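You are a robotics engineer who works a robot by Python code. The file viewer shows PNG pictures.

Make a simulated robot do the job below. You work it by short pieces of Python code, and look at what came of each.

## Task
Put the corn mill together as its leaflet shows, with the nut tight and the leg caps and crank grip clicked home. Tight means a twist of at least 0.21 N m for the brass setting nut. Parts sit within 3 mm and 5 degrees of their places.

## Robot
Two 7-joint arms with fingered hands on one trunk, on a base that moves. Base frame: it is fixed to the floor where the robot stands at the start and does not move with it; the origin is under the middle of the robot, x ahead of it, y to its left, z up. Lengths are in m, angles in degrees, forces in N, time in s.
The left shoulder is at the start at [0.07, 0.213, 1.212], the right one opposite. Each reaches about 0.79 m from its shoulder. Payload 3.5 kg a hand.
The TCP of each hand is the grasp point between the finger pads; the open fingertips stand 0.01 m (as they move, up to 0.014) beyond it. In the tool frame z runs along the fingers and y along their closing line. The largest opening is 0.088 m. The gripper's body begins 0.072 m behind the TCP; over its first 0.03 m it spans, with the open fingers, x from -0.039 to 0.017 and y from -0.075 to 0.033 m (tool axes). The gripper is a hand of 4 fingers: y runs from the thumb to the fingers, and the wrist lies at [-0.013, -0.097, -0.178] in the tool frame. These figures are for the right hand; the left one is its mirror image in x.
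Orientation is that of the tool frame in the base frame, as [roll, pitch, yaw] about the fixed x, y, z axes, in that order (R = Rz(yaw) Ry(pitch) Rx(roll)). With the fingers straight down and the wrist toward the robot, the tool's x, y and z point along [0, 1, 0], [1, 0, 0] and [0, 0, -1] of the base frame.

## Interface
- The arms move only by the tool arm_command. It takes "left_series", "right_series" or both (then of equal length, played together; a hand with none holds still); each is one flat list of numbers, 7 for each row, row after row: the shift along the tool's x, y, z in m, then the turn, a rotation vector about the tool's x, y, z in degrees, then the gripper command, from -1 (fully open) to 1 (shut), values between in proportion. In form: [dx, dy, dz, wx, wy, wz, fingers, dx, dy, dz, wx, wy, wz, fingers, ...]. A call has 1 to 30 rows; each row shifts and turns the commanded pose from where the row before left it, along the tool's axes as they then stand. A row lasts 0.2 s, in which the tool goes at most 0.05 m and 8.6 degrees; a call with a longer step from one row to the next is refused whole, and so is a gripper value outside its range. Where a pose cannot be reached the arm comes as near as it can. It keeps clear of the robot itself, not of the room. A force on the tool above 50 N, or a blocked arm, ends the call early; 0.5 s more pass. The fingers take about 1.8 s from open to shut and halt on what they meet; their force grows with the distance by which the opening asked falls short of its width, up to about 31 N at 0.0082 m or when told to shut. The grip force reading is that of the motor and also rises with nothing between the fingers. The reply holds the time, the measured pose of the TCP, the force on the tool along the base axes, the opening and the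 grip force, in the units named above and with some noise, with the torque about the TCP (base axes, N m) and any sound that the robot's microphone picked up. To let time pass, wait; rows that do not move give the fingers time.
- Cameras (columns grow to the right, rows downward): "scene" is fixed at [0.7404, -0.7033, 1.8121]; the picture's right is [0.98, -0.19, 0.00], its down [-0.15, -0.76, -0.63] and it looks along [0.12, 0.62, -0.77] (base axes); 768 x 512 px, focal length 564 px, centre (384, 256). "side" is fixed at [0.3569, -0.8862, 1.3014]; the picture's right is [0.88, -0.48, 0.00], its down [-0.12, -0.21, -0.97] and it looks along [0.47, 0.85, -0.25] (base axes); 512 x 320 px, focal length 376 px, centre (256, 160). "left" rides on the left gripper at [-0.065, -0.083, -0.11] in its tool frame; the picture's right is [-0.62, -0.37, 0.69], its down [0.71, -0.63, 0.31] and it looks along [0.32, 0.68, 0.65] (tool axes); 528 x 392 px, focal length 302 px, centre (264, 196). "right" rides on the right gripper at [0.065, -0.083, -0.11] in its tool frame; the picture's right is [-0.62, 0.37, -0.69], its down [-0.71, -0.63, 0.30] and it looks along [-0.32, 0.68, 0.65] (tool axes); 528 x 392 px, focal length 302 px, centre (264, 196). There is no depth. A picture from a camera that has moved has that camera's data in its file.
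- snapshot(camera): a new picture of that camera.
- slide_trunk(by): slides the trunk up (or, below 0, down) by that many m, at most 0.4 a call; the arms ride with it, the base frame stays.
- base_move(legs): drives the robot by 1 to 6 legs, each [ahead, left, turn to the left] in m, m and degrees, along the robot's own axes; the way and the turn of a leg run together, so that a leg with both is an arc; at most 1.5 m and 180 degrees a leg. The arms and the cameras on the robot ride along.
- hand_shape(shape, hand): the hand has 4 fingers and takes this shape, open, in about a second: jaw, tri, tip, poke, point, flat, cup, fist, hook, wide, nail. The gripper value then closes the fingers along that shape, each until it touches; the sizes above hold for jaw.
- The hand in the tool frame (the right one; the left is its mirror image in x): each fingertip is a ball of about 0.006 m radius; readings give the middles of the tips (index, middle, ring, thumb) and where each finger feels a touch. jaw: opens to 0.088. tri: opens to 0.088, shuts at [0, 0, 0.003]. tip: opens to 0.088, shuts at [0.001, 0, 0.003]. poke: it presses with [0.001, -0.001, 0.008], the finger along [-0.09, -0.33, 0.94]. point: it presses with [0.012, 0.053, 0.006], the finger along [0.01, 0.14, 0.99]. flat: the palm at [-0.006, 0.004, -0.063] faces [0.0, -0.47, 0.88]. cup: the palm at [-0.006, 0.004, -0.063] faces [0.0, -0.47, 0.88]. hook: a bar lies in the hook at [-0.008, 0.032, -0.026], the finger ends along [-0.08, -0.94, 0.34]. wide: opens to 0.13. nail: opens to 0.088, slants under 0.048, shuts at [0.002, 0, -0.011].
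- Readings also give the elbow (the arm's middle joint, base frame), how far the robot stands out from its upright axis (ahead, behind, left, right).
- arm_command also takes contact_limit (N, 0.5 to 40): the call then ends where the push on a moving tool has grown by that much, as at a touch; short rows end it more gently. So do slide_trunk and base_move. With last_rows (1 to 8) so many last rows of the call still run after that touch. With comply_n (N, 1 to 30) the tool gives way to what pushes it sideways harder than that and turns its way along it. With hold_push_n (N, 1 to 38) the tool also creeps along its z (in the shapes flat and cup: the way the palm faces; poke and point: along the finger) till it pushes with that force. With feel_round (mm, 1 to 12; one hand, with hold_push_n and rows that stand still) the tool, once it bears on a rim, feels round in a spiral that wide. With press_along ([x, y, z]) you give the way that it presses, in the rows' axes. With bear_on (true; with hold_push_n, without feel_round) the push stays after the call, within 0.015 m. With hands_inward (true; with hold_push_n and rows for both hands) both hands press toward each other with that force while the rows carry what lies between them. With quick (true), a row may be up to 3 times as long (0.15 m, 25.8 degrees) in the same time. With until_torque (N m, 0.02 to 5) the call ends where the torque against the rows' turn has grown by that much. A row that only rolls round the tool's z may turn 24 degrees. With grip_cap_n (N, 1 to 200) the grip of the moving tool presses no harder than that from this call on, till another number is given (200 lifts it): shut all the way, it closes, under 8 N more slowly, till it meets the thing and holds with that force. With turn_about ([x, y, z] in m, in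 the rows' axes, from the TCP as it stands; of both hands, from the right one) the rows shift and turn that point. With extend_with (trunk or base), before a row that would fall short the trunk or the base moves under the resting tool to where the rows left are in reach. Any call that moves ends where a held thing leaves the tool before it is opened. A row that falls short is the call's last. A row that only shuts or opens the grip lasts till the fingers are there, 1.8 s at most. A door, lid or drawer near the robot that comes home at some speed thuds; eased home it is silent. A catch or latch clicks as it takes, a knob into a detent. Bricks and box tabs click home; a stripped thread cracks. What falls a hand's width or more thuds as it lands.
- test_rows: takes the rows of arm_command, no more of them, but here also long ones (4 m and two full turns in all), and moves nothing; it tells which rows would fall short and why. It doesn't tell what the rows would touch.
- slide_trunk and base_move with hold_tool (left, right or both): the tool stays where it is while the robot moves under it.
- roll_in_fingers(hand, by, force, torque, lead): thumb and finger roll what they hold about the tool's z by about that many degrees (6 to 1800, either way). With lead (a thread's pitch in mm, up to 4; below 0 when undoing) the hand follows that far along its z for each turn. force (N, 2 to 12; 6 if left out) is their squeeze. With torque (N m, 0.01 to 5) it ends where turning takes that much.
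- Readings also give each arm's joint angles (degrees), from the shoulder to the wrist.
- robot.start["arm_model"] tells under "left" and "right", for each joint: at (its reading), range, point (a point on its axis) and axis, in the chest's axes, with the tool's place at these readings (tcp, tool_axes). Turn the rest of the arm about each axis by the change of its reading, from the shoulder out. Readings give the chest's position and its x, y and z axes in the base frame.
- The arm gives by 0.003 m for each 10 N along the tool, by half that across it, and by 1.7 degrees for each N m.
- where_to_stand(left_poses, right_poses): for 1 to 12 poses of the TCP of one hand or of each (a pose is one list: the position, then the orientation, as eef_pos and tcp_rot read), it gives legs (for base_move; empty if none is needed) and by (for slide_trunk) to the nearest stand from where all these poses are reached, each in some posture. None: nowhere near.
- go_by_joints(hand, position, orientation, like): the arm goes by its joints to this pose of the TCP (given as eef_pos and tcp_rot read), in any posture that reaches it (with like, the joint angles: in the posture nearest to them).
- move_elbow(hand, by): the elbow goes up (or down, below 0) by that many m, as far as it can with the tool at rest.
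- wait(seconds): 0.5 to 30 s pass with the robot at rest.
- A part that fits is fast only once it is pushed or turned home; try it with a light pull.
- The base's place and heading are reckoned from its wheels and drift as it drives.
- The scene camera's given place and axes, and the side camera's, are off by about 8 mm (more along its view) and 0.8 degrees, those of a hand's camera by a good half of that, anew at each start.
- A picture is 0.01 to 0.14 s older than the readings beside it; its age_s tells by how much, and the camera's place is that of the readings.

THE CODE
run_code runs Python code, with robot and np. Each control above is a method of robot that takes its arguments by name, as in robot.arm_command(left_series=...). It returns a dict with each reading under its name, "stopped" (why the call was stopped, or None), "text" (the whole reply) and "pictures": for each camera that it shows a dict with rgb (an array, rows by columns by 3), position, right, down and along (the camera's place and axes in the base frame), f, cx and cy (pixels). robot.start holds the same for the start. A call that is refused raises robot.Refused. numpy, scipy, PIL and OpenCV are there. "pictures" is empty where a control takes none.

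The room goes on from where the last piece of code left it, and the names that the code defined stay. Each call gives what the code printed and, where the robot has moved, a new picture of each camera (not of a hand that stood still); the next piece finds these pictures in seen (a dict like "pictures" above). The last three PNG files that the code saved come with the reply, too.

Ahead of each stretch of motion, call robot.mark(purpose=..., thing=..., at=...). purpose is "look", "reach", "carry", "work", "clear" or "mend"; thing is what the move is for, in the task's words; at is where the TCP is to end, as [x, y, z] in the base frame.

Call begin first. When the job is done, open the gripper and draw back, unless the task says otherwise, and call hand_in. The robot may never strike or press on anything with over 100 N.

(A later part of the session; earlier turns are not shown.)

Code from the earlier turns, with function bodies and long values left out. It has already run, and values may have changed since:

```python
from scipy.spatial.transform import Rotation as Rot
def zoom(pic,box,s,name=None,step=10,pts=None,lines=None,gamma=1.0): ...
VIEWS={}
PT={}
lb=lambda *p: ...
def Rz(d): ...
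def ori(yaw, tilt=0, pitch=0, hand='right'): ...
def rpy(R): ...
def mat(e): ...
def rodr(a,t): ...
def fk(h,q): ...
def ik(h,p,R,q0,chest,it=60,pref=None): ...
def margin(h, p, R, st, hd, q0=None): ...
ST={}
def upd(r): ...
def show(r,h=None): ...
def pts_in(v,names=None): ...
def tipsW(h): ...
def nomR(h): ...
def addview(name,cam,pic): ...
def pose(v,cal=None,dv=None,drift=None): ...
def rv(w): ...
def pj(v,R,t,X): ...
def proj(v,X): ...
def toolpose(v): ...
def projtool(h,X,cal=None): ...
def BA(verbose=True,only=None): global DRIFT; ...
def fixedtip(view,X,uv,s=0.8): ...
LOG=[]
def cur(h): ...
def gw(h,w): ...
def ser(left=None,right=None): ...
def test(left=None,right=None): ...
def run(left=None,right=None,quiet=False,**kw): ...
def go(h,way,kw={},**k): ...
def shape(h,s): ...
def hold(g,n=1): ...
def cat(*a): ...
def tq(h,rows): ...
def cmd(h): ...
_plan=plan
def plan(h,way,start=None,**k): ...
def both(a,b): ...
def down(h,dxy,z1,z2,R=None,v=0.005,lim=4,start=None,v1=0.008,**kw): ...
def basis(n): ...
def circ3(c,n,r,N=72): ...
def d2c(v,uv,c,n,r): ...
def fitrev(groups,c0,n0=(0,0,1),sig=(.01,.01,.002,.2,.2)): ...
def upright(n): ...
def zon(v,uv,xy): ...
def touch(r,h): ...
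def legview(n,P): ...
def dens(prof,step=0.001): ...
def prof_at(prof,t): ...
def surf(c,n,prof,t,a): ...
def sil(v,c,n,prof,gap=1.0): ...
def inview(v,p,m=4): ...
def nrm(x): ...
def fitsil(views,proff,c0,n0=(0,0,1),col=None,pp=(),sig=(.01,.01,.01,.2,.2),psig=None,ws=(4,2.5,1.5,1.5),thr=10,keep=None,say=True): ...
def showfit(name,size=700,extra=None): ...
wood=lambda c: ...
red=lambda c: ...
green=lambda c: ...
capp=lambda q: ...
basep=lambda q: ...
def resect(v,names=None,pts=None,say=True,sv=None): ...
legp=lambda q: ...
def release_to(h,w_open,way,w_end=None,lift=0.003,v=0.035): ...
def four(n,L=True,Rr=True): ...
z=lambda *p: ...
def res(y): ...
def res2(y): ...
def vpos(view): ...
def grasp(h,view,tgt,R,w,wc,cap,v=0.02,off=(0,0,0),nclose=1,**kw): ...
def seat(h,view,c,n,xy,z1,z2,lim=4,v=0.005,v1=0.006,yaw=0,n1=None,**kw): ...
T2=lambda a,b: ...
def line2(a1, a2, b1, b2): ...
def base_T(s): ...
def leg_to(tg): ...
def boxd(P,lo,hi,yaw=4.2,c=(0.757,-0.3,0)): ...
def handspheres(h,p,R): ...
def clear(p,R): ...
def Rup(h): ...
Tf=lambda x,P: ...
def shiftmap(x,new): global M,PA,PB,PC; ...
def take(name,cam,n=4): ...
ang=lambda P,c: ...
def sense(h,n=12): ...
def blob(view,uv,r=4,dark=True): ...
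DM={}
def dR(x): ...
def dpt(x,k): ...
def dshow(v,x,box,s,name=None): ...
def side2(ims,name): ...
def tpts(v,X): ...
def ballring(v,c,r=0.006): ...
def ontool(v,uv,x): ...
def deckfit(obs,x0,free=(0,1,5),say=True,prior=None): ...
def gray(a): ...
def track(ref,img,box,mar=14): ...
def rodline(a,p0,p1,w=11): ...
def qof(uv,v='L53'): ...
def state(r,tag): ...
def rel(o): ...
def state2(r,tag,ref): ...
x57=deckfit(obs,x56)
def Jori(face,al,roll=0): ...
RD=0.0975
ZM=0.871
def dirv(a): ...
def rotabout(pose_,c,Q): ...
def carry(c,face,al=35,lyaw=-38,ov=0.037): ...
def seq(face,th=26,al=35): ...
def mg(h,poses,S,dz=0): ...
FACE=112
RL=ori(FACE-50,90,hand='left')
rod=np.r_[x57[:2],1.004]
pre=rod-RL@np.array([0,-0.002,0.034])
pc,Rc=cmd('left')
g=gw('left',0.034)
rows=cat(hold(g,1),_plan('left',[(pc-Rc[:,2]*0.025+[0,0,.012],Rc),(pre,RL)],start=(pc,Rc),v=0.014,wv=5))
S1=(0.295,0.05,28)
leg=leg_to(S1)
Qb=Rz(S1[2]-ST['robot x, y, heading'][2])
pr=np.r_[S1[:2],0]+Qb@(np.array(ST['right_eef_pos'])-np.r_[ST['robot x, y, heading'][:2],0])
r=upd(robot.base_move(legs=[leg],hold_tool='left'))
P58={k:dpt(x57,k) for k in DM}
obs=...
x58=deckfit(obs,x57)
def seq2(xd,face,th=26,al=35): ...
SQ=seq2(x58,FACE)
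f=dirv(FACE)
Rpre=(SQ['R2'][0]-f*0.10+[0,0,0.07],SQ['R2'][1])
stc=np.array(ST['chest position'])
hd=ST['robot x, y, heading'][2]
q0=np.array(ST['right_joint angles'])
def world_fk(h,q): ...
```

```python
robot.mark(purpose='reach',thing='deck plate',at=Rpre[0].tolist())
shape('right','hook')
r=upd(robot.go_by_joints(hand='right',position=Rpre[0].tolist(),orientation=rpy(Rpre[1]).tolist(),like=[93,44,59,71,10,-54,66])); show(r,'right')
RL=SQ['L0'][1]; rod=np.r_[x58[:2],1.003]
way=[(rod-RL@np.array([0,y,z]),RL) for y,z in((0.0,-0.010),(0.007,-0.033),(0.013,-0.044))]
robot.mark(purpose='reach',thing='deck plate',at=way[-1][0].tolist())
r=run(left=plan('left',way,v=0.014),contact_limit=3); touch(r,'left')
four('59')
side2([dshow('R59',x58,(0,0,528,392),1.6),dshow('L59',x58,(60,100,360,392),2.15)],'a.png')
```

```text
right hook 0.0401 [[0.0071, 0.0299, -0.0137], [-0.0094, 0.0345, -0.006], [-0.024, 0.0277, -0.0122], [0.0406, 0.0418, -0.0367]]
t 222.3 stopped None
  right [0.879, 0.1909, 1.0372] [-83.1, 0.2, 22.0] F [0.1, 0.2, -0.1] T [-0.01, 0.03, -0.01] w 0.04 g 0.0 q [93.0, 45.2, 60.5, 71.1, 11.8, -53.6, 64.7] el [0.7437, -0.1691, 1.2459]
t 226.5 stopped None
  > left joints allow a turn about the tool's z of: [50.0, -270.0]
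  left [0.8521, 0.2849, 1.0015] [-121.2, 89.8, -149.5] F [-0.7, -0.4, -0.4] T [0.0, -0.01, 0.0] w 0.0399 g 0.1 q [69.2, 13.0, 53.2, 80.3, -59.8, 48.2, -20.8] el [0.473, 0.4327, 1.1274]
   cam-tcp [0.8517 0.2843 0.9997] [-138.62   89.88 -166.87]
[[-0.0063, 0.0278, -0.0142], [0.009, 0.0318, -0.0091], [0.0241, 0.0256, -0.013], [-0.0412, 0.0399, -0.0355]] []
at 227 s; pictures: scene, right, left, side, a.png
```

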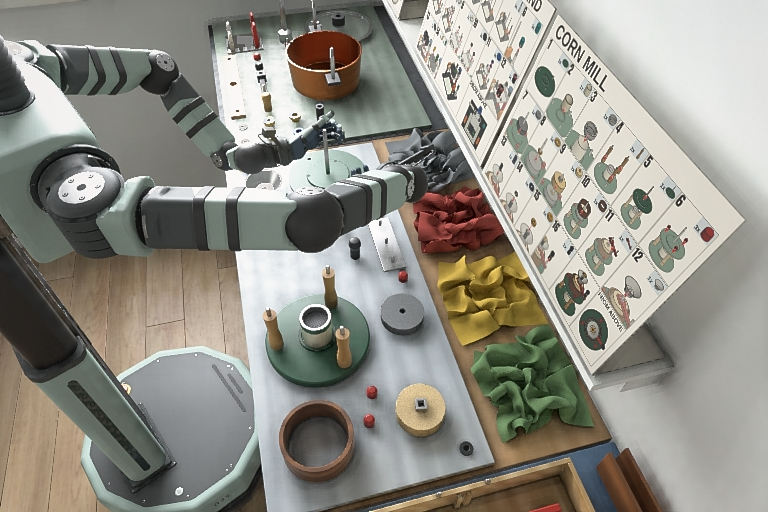

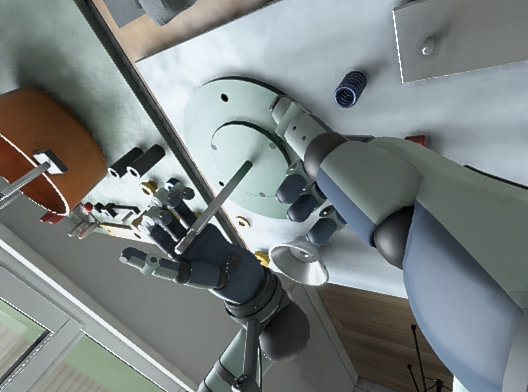

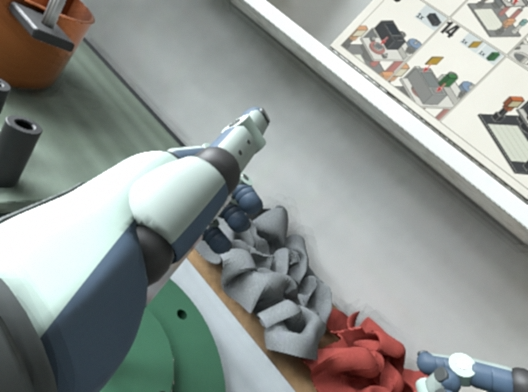

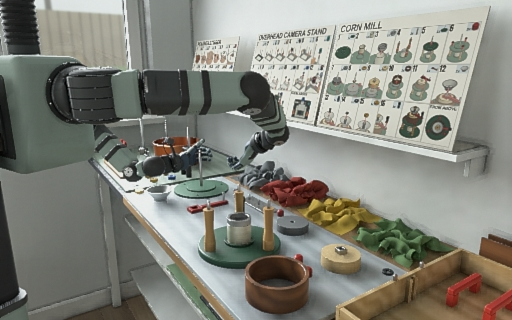

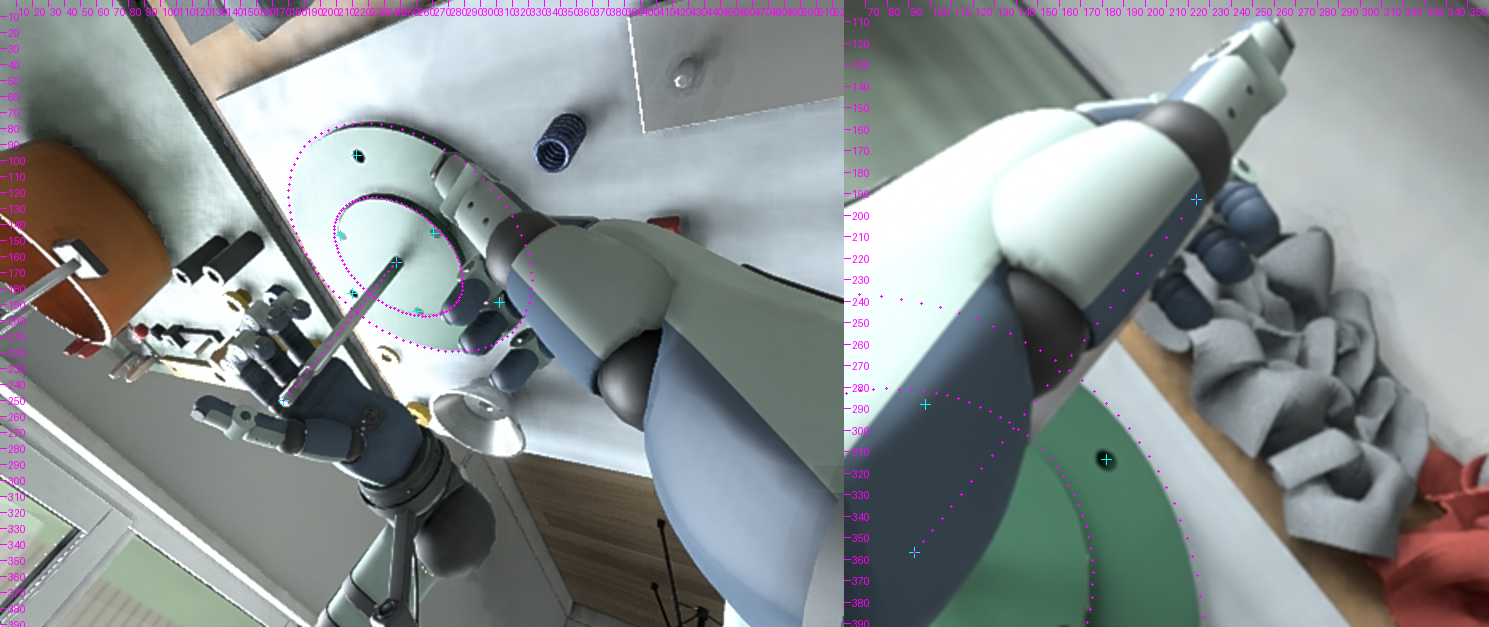

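```python
robot.mark(purpose='reach',thing='deck plate',at=cmd('left')[0].tolist())
r=run(left=hold(1.0,3),grip_cap_n=25); touch(r,'left'); print(r.get('left_mean force'))
four('60')
side2([zoom(VIEWS[v],(110,160,270,300),4.8) for v in('R59','R60')],'a.png')
```

```text
t 229.2 stopped None
  > left joints allow a turn about the tool's z of: [50.0, -270.0]
  left [0.8522, 0.2847, 1.0016] [-121.2, 89.8, -149.5] F [0.2, -0.6, 0.4] T [0.01, 0.01, 0.03] w 0.0 g 11.2 q [69.2, 12.9, 53.2, 80.3, -59.8, 48.2, -20.8] el [0.4741, 0.4352, 1.1264]
   cam-tcp [0.8518 0.2842 0.9997] [-131.93   89.89 -160.17]
[[-0.0061, 0.0034, -0.047], [0.0084, 0.0023, -0.0462], [0.0235, 0.0007, -0.0492], [-0.0331, 0.0446, -0.0376]] ['left_touch: [-, [0.0089, 0.0065, -0.043], [0.0248, 0.0171, -0.043], -]']
[-0.09, -0.04, 0.02]
at 229 s; pictures: scene, left, side, a.png
```

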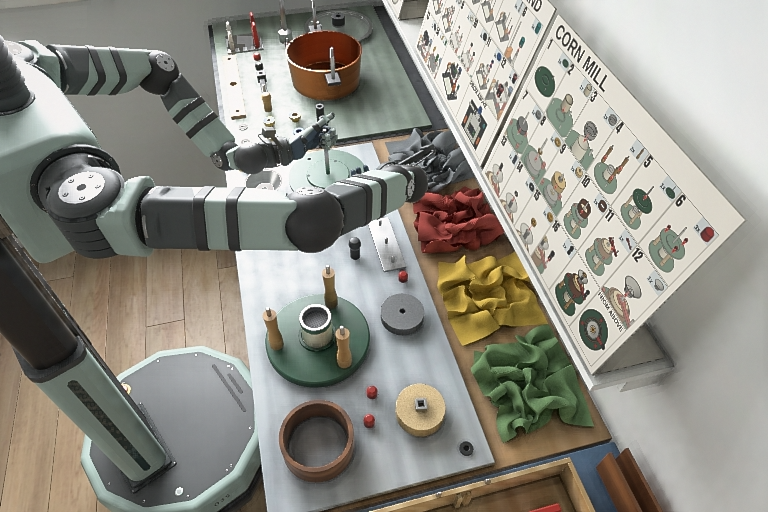

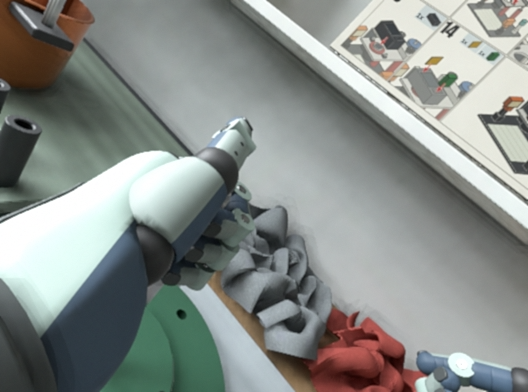

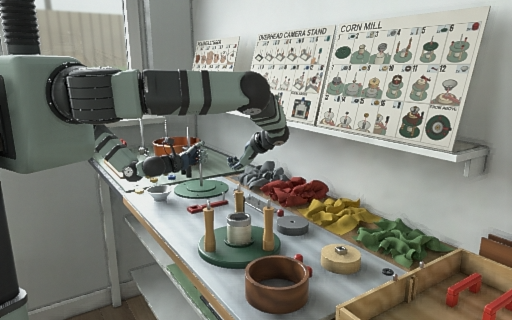

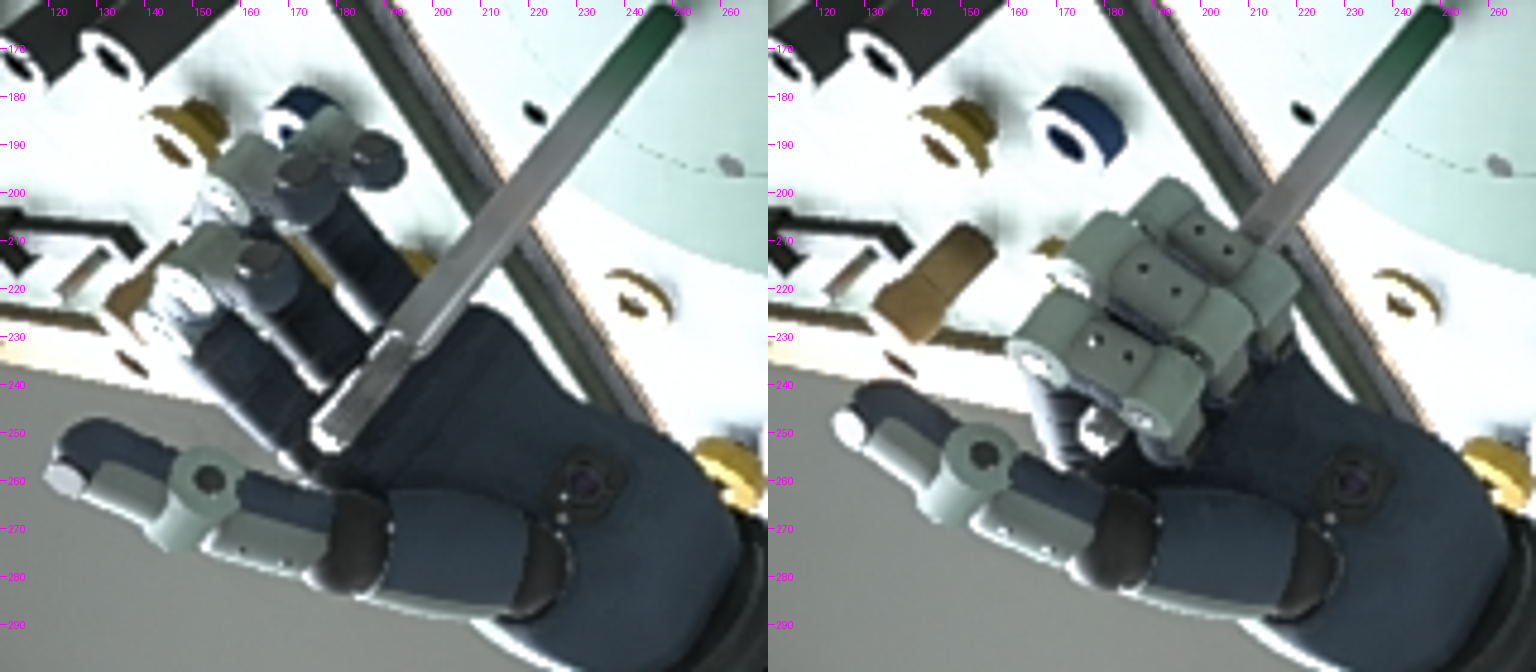

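```python
pc,Rc=cmd('left'); robot.mark(purpose='carry',thing='deck plate',at=(pc+[0,0,.008]).tolist())
r=run(left=hold(1.0,3),grip_cap_n=200,quiet=True); touch(r,'left'); print(r['t'],r['left_finger_force'],r.get('left_mean force'))
r=run(left=cat(_plan('left',[(pc+[0,0,.008],Rc)],start=(pc,Rc),n=4),hold(1.0,3))); touch(r,'left'); print(r.get('left_mean force'))
four('61')
side2([zoom(VIEWS[v],(110,80,330,300),3.5) for v in('R60','R61')],'a.png')
for b in((205,80,245,112),(170,238,190,258),(165,200,215,240)): print(track(VIEWS['R60']['rgb'],VIEWS['R61']['rgb'],b))
```

```text
[[-0.0062, 0.0014, -0.0501], [0.0085, 0.0003, -0.0499], [0.0224, -0.0002, -0.0514], [-0.0331, 0.0446, -0.0376]] ['left_touch: [[-0.0082, 0.0151, -0.0439], -, [0.0236, 0.016, -0.0436], -]']
230.3 17.7 [1.05, 0.22, 0.1]
t 232.2 stopped None
  > left joints allow a turn about the tool's z of: [60.0, -260.0]
  left [0.8525, 0.2848, 1.0092] [-43.8, 89.8, -72.3] F [4.6, 2.3, -0.3] T [0.03, -0.08, -0.18] w 0.0 g 31.2 q [70.5, 13.7, 53.4, 82.2, -59.4, 48.5, -21.1] el [0.4733, 0.4411, 1.1355]
   cam-tcp [0.8528 0.2866 1.0111] [ 14.73  89.88 -13.82]
[[-0.0072, 0.0002, -0.0538], [0.0086, -0.0014, -0.0577], [0.023, -0.0024, -0.055], [-0.0331, 0.0446, -0.0376]] ['left_touch: [[-0.0057, 0.011, -0.0447], [0.008, 0.01, -0.0434], [0.0236, 0.0122, -0.0449], -]']
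[3.92, 2.78, -1.0]
(array([2.137 , 3.3051]), np.float32(0.9822913))
(array([-14.    ,   4.8794]), np.float32(0.4696719))
(array([-0.544 ,  2.8419]), np.float32(0.5689495))
at 232 s; pictures: scene, left, side, a.png
```

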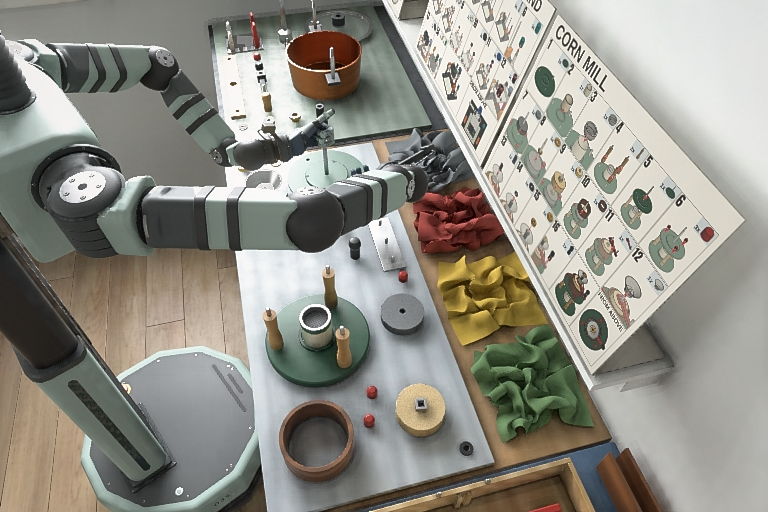

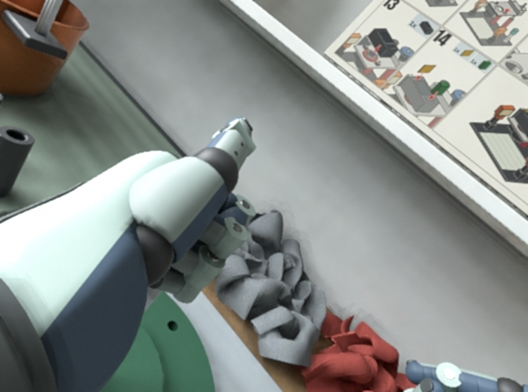

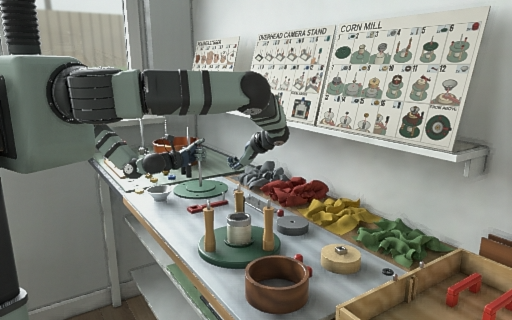

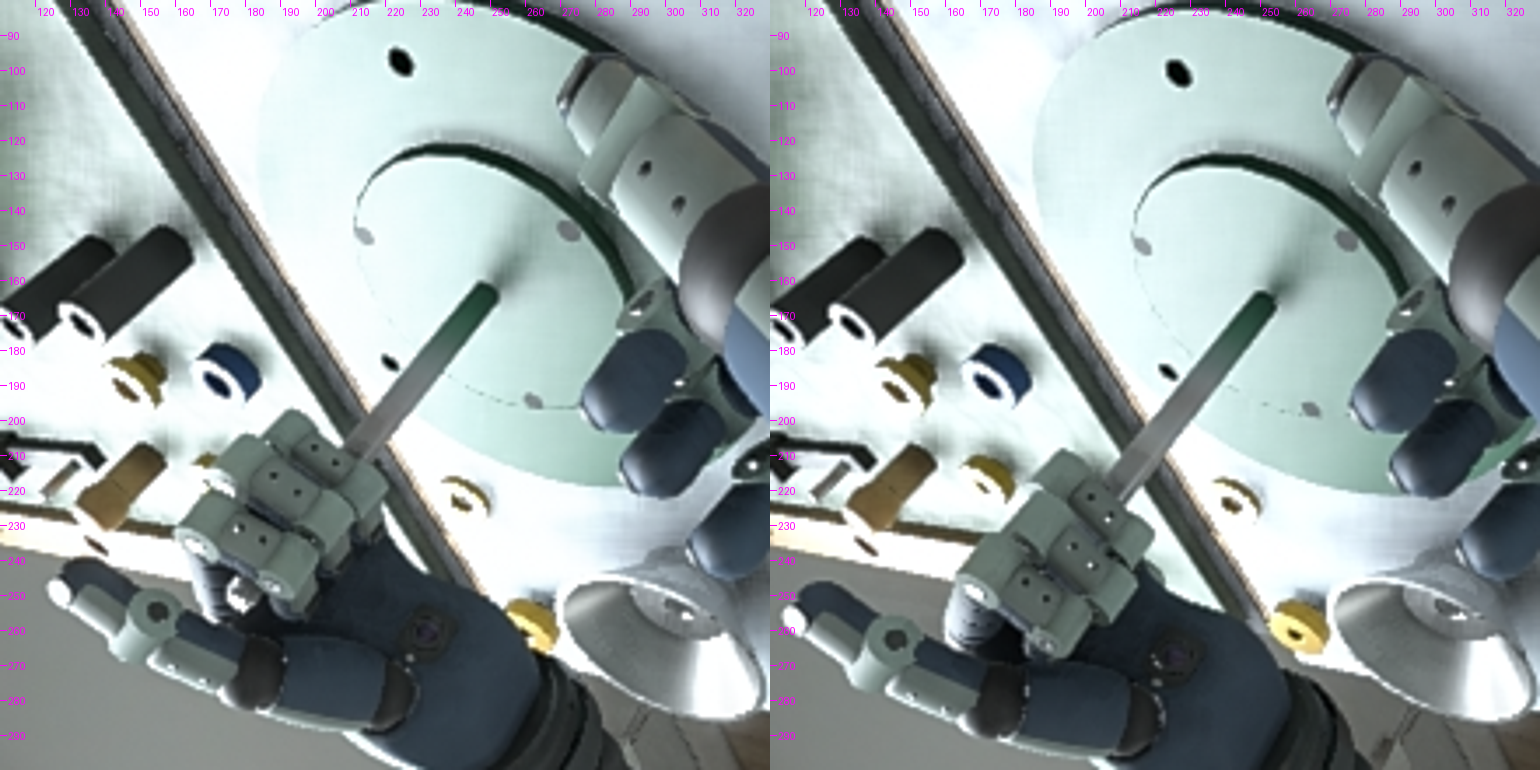

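```python
def dobs(v,x,keys,r=4,off=(0,0)): return [(v,k,blob(v,proj(v,dpt(x,k))+off,r)) for k in keys]
o60=dobs('R60',x58,('h1','h2','s1','s2','s3')); xa=deckfit(o60,x58)
o61=dobs('R61',xa,('h1','h2','s1','s2','s3'),off=(2,3)); xb=deckfit(o61,xa); x61=x58+(xb-xa); print('deck now',x61[:2],np.degrees(x61[5]))
pc,Rc=cmd('left'); print('cmd',pc,'rod in tool',Rc.T@(np.r_[x61[:2],pc[2]]-np.array(ST['left_eef_pos'])))
f=dirv(FACE); ax=np.cross([0,0,1.],f); piv=np.r_[x61[:2],ZM]+f*(RD-0.001)
p0=np.array([pc[0]+0.0022,pc[1]+0.0016,1.002]); rodp=np.r_[x61[:2],1.002]
def Ltip(th,lead):
    P=rotabout((p0,Rc),rodp,Rot.from_rotvec(ax*np.radians(lead)).as_matrix())
    return rotabout(P,piv,Rot.from_rotvec(ax*np.radians(th)).as_matrix())
way=[Ltip(0.3,4),Ltip(3,7),Ltip(9,7)]
robot.mark(purpose='work',thing='deck plate',at=way[-1][0].tolist())
r=run(left=cat(plan('left',way,v=0.005,wv=2.5),hold(1.0,2))); touch(r,'left'); print(r.get('left_mean force'))
four('62')
side2([zoom(VIEWS['R62'],(60,40,350,300),2.8),zoom(VIEWS['sd62'],(140,125,260,215),7)],'a.png')
```

```text
deck [0.8183 0.3152 0.879 ] lean [0. 0.] yaw -0.79 [('R60', 'h1', [-0.1, 0.1]), ('R60', 'h2', [0.0, -0.1]), ('R60', 's1', [0.4, -0.3]), ('R60', 's2', [-0.3, 0.4]), ('R60', 's3', [-0.3, 0.1])]
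deck [0.8151 0.3137 0.879 ] lean [0. 0.] yaw -0.39 [('R61', 'h1', [-0.1, 0.1]), ('R61', 'h2', [0.1, -0.1]), ('R61', 's1', [0.4, -0.4]), ('R61', 's2', [-0.4, 0.3]), ('R61', 's3', [-0.1, 0.3])]
deck now [0.8158 0.3148] -0.3425831786928865
cmd [0.8512 0.284  1.0111] rod in tool [-0.0019  0.0093 -0.0465]
t 235.0 stopped None
  > left joints allow a turn about the tool's z of: [50.0, -190.0]
  left [0.8443, 0.3081, 1.0261] [-38.3, 74.0, -66.2] F [0.1, -0.4, -5.3] T [0.08, -0.44, -0.02] w 0.0 g 31.0 q [66.6, 16.5, 57.9, 81.4, -64.0, 42.9, -12.2] el [0.4595, 0.4463, 1.1149]
   cam-tcp [0.8456 0.3078 1.0247] [-38.61  74.14 -66.73]
[[-0.0065, -0.001, -0.0561], [0.0078, -0.0024, -0.0574], [0.0224, -0.0043, -0.0622], [-0.0331, 0.0446, -0.0376]] ['left_touch: [[-0.0053, -0.0018, -0.0476], [0.0085, 0.0013, -0.0518], [0.0241, 0.0099, -0.0523], -]']
[0.21, -0.04, -6.06]
at 235 s; pictures: scene, left, side, a.png
```

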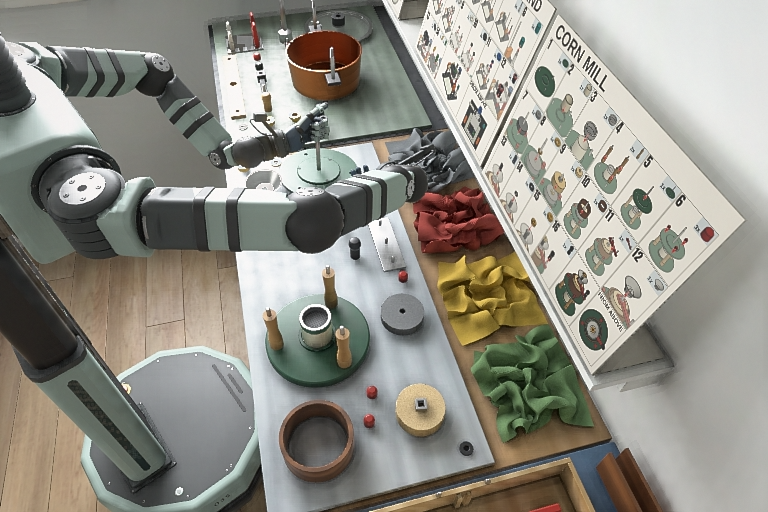

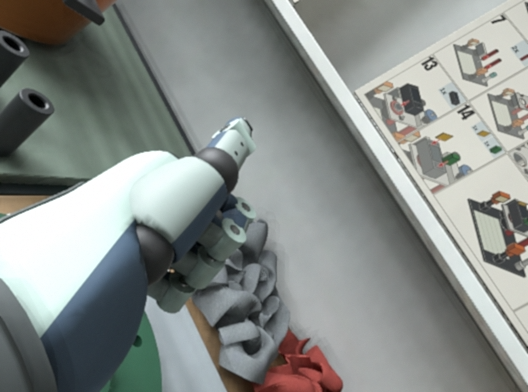

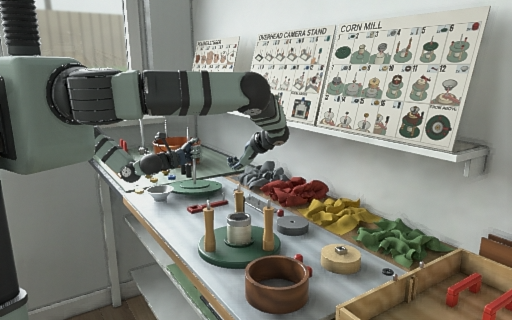

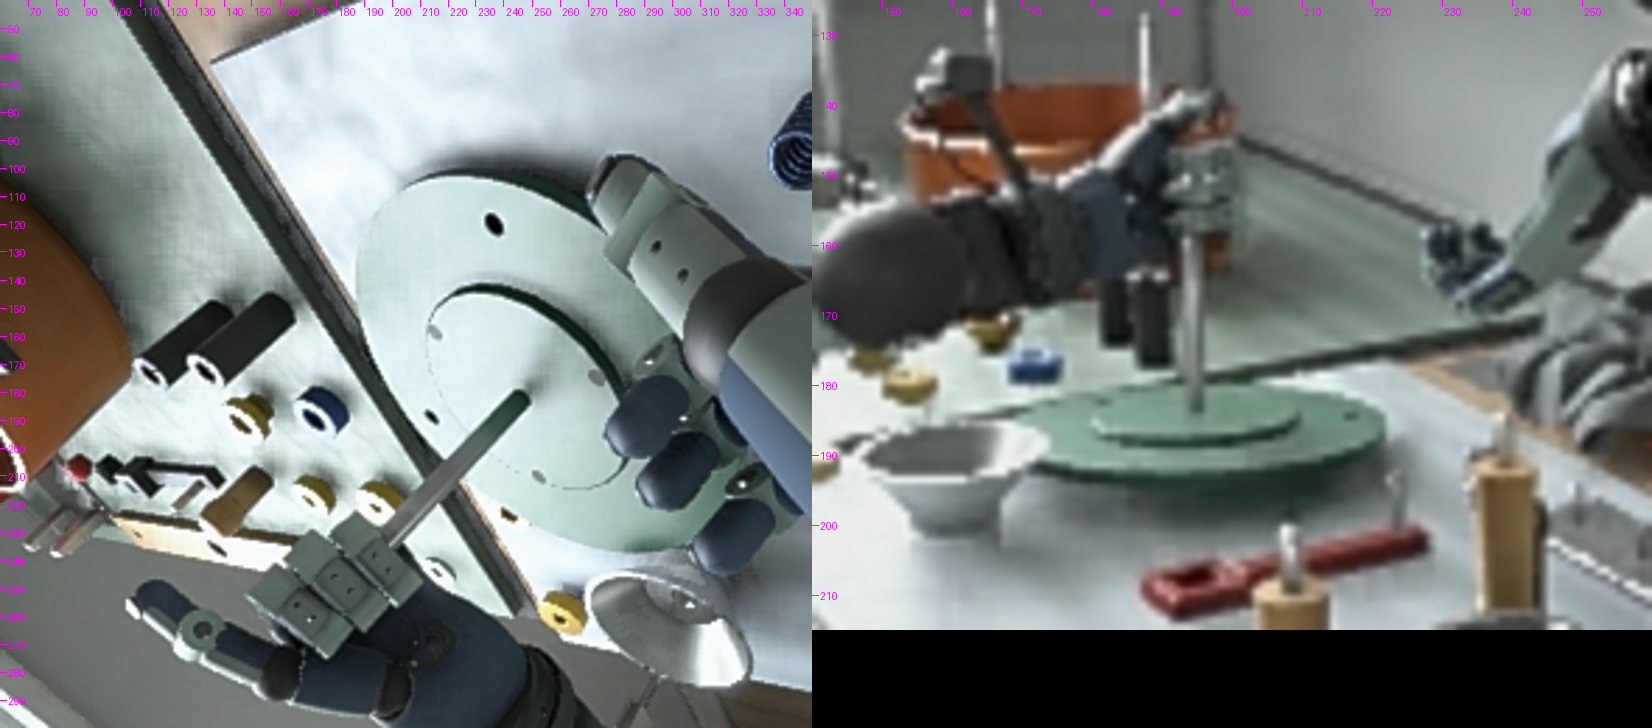

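```python
def ZZ(view,box,s,p): return (box[0]+p[0]/s,box[1]+p[1]/s)
bx=(60,40,350,300)
obs=[('R62',k,blob('R62',ZZ('R62',bx,2.8,p),4)) for k,p in(('h2',(494,223)),('h1',(431,415)),('s2',(436,331)),('s1',(596,377)),('s3',(538,476)))]
x62=deckfit(obs,x61,free=range(6))
side2([dshow('R62',x62,(60,40,350,300),2.4),dshow('sc62',x62,(240,95,380,215),5.2)],'a.png')
side2([dshow('sd62',x62,(140,125,260,215),7),dshow('L62',x62,(60,200,300,392),3)],'b.png')
print([proj('sc62',dpt(x62,k)) for k in DM])
Rk=dR(x62); n=Rk[:,2]; lowdir=-(np.array([0,0,1.])-n*n[2]); lowdir/=np.linalg.norm(lowdir); low=x62[:3]-n*0.008+lowdir*RD; print('tilt',np.degrees(np.arccos(n[2])),'lowest',low,'dir',np.degrees(np.arctan2(lowdir[1],lowdir[0])))
p=np.array(ST['left_eef_pos']); R=mat(ST['left_tcp_rot']); print('top in tool',R.T@(dpt(x62,'sp')-p),'dir',R.T@n)
```

```text
deck [0.7966 0.3245 0.8862] lean [3.21 4.66] yaw -12.26 [('R62', 'h2', [-0.1, 0.0]), ('R62', 'h1', [0.2, -0.1]), ('R62', 's2', [-0.0, 0.1]), ('R62', 's1', [0.2, -0.1]), ('R62', 's3', [-0.3, 0.1])]
[array([351.1614, 173.8974]), array([305.8987, 155.2383]), array([299.6828, 188.9333]), array([329.9085, 160.5782]), array([299.555, 169.004]), array([327.2547, 180.7457]), array([317.3523, 123.9273]), array([318.9349, 169.9694])]
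tilt 5.658812072656311 lowest [0.8512 0.4038 0.8686] dir 55.42141407326738
top in tool [-0.0066  0.0054 -0.0481] dir [-0.9708 -0.0733  0.2283]
at 235 s; pictures: a.png, b.png
```

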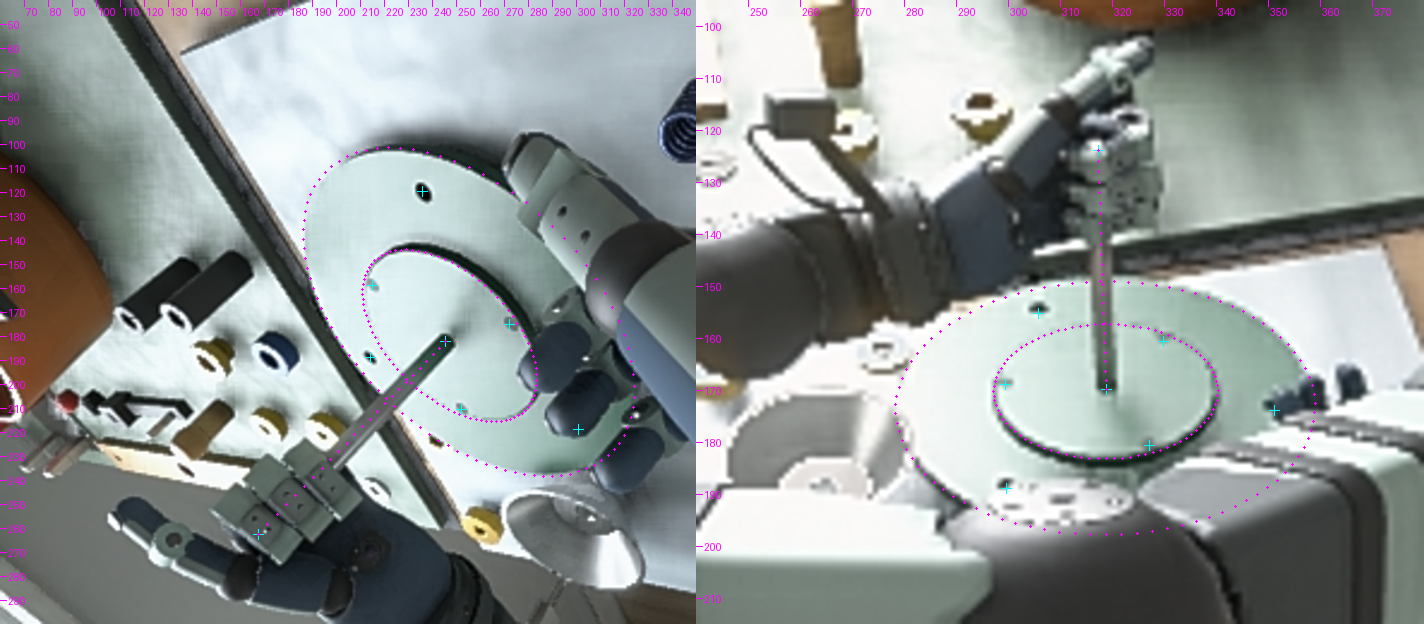

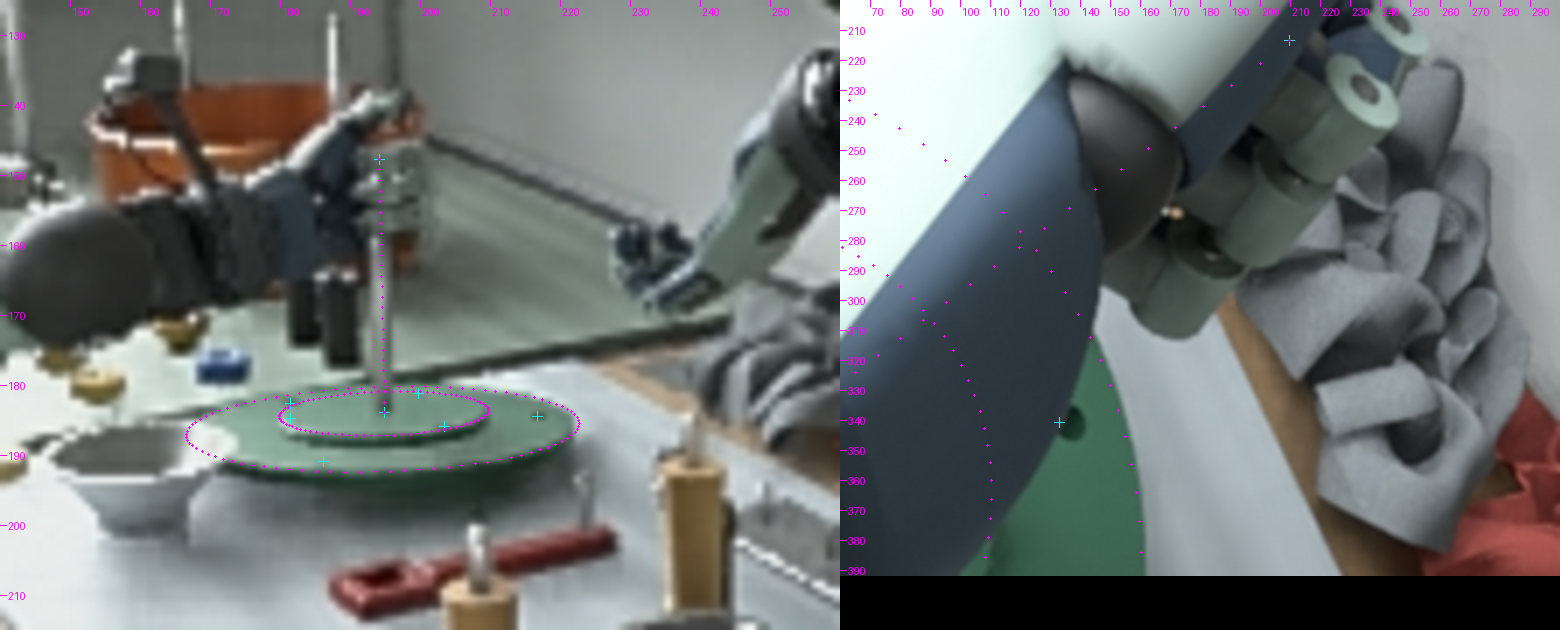

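```python
def dset(xy,lean,yaw,zlow=ZM):
    x=np.r_[xy[0],xy[1],0,np.radians(lean),np.radians(yaw)]; n=dR(x)[:,2]; x[2]=zlow+0.008*n[2]+RD*np.hypot(n[0],n[1]); return x
def follow(hp,x0,x1):
    Q=dR(x1)@dR(x0).T; return (x1[:3]+Q@(hp[0]-x0[:3]),Q@hp[1])
def dlow(x): n=dR(x)[:,2]; return x[2]-0.008*n[2]-RD*np.hypot(n[0],n[1])
hp=cmd('left'); l0=np.degrees(x62[3:5]); l1=23*dirv(110)[:2]; z0=dlow(x62)
way=[follow(hp,x62,dset(x62[:2]+u*(np.array([0.816,0.324])-x62[:2]),l0+u*(l1-l0),np.degrees(x62[5]),z0-0.002*min(1,2*u))) for u in (0.15,0.3,0.5,0.75,1)]
xT=dset([0.816,0.324],l1,np.degrees(x62[5]))
rows=cat(plan('left',way,v=0.007,wv=2.2),hold(1.0,2)); test(left=rows)
robot.mark(purpose='work',thing='deck plate',at=way[-1][0].tolist())
r=run(left=rows); touch(r,'left'); print(r.get('left_mean force'))
four('63')
side2([dshow('R63',xT,(40,60,350,340),2.6),dshow('sd63',xT,(140,115,260,215),6.5)],'a.png')
```

```text
TEST every row is in reach
left fingertips at the last pose, as now bent (base frame): [[0.788, 0.371, 1.036], [0.79, 0.363, 1.023], [0.79, 0.355, 1.01], [0.819, 0.414, 1.052]]
t 238.3 stopped None
  > left joints allow a turn about the tool's z of: [40.0, -160.0]
  left [0.8353, 0.3525, 1.0591] [-35.2, 53.9, -62.5] F [-0.1, -0.8, 1.3] T [0.0, 0.04, -0.02] w 0.0 g 30.5 q [64.1, 19.1, 62.3, 79.6, -69.6, 37.7, 2.0] el [0.4475, 0.4545, 1.1091]
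   cam-tcp [0.8355 0.3535 1.059 ] [-34.9   53.86 -62.28]
[[-0.0068, 0.0005, -0.0554], [0.0083, -0.0024, -0.0566], [0.023, -0.0038, -0.0629], [-0.0331, 0.0446, -0.0376]] ['left_touch: [-, -, [0.0274, -0.0088, -0.0499], -]']
[-0.81, -2.88, 1.28]
at 238 s; pictures: scene, left, side, a.png
```

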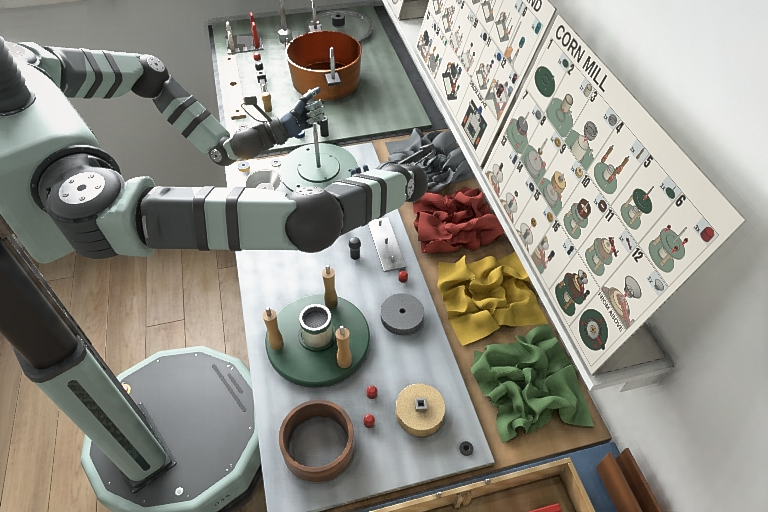

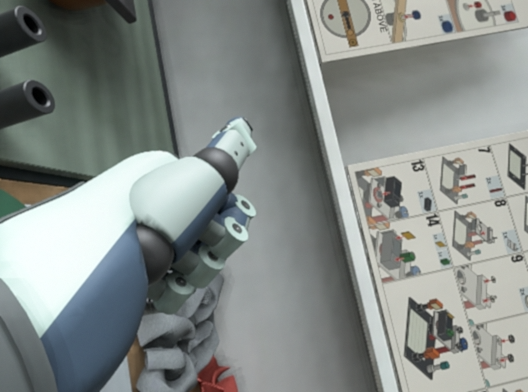

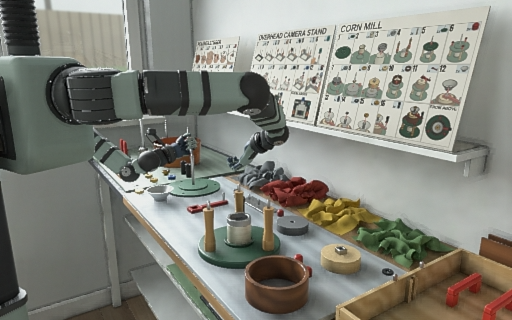

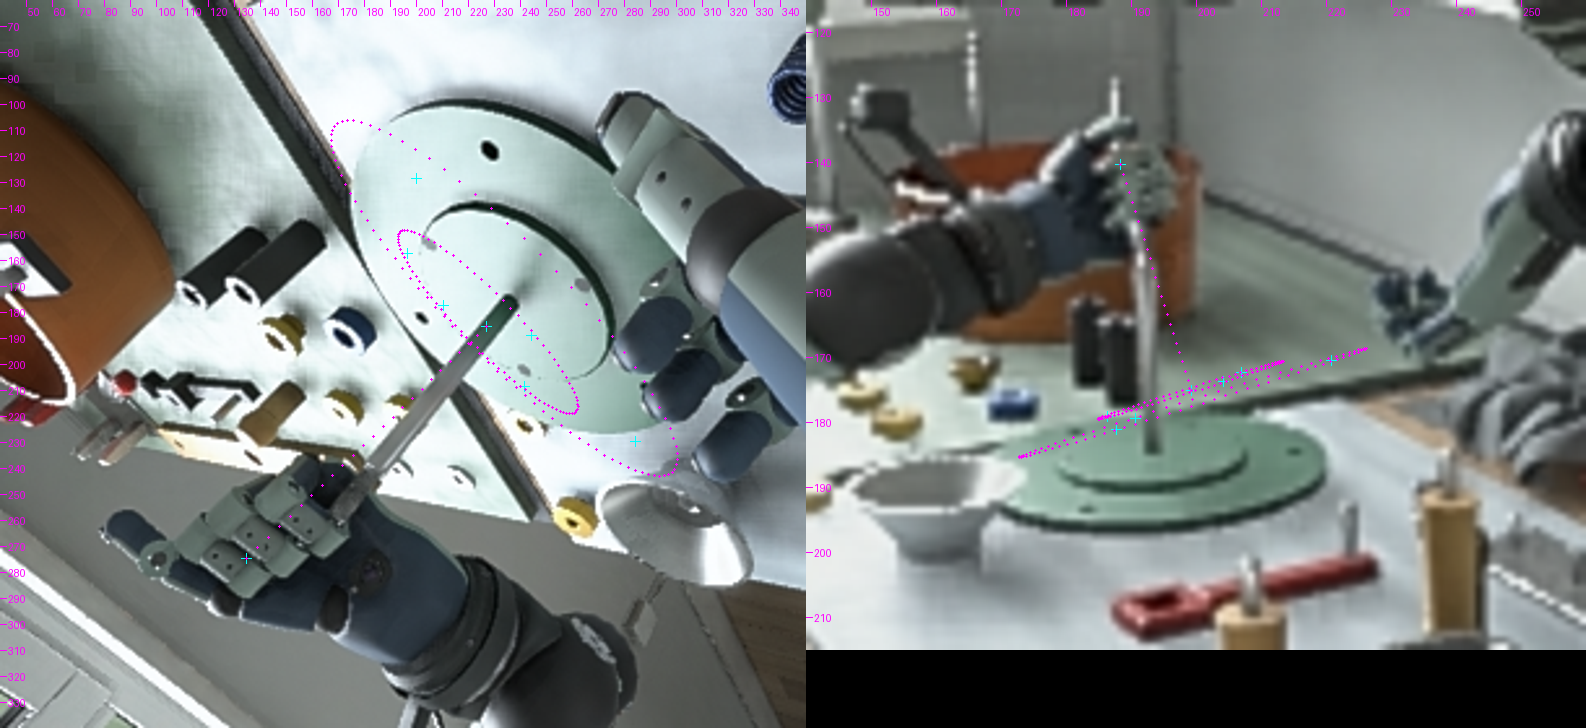

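```python
bx=(40,60,350,340)
obs=[('R63',k,blob('R63',ZZ('R63',bx,2.6,p),4)) for k,p in(('h2',(490,150)),('h1',(422,317)),('s2',(429,243)),('s1',(582,285)),('s3',(524,370)))]
x63=deckfit(obs,x62,free=range(6)); x63f=deckfit(obs,np.r_[x63[:2],.879,0,0,x63[5]])
o=[('sc63',k,blob('sc63',proj('sc63',dpt(x63f,k)),3)) for k in('h1','h3')]; x63s=deckfit(o,x63f)
for nm,b in(('washer',(268,158,284,170)),('nut',(236,160,252,175)),('hopper',(245,170,270,186))):
    print(nm,track(VIEWS['sc57']['rgb'],VIEWS['sc63']['rgb'],b,mar=6))
side2([zoom(VIEWS[v],(225,120,375,215),5.2) for v in('sc44','sc63')],'a.png')
side2([zoom(VIEWS[v],(190,170,350,310),4.8) for v in('R60','R63')],'b.png')
print([l.get('heard') for l in LOG[-4:]])
```

```text
deck [0.798  0.3465 0.8793] lean [ 0.15 -0.04] yaw -16.66 [('R63', 'h2', [-0.1, -0.3]), ('R63', 'h1', [0.0, -0.2]), ('R63', 's2', [0.2, 0.5]), ('R63', 's1', [0.0, 0.1]), ('R63', 's3', [-0.2, -0.1])]
deck [0.7978 0.3467 0.879 ] lean [0. 0.] yaw -16.68 [('R63', 'h2', [-0.1, -0.2]), ('R63', 'h1', [0.1, -0.3]), ('R63', 's2', [0.2, 0.5]), ('R63', 's1', [-0.0, 0.1]), ('R63', 's3', [-0.1, -0.2])]
deck [0.7989 0.3471 0.879 ] lean [0. 0.] yaw -16.23 [('sc63', 'h1', [-0.0, 0.0]), ('sc63', 'h3', [0.0, -0.0])]
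washer (array([ 0.3013, -6.    ]), np.float32(0.8972753))
nut (array([-1.8279, -6.    ]), np.float32(0.79078007))
hopper (array([ 1.3098, -0.7018]), np.float32(0.8790236))
[None, None, None, None]
at 238 s; pictures: a.png, b.png
```

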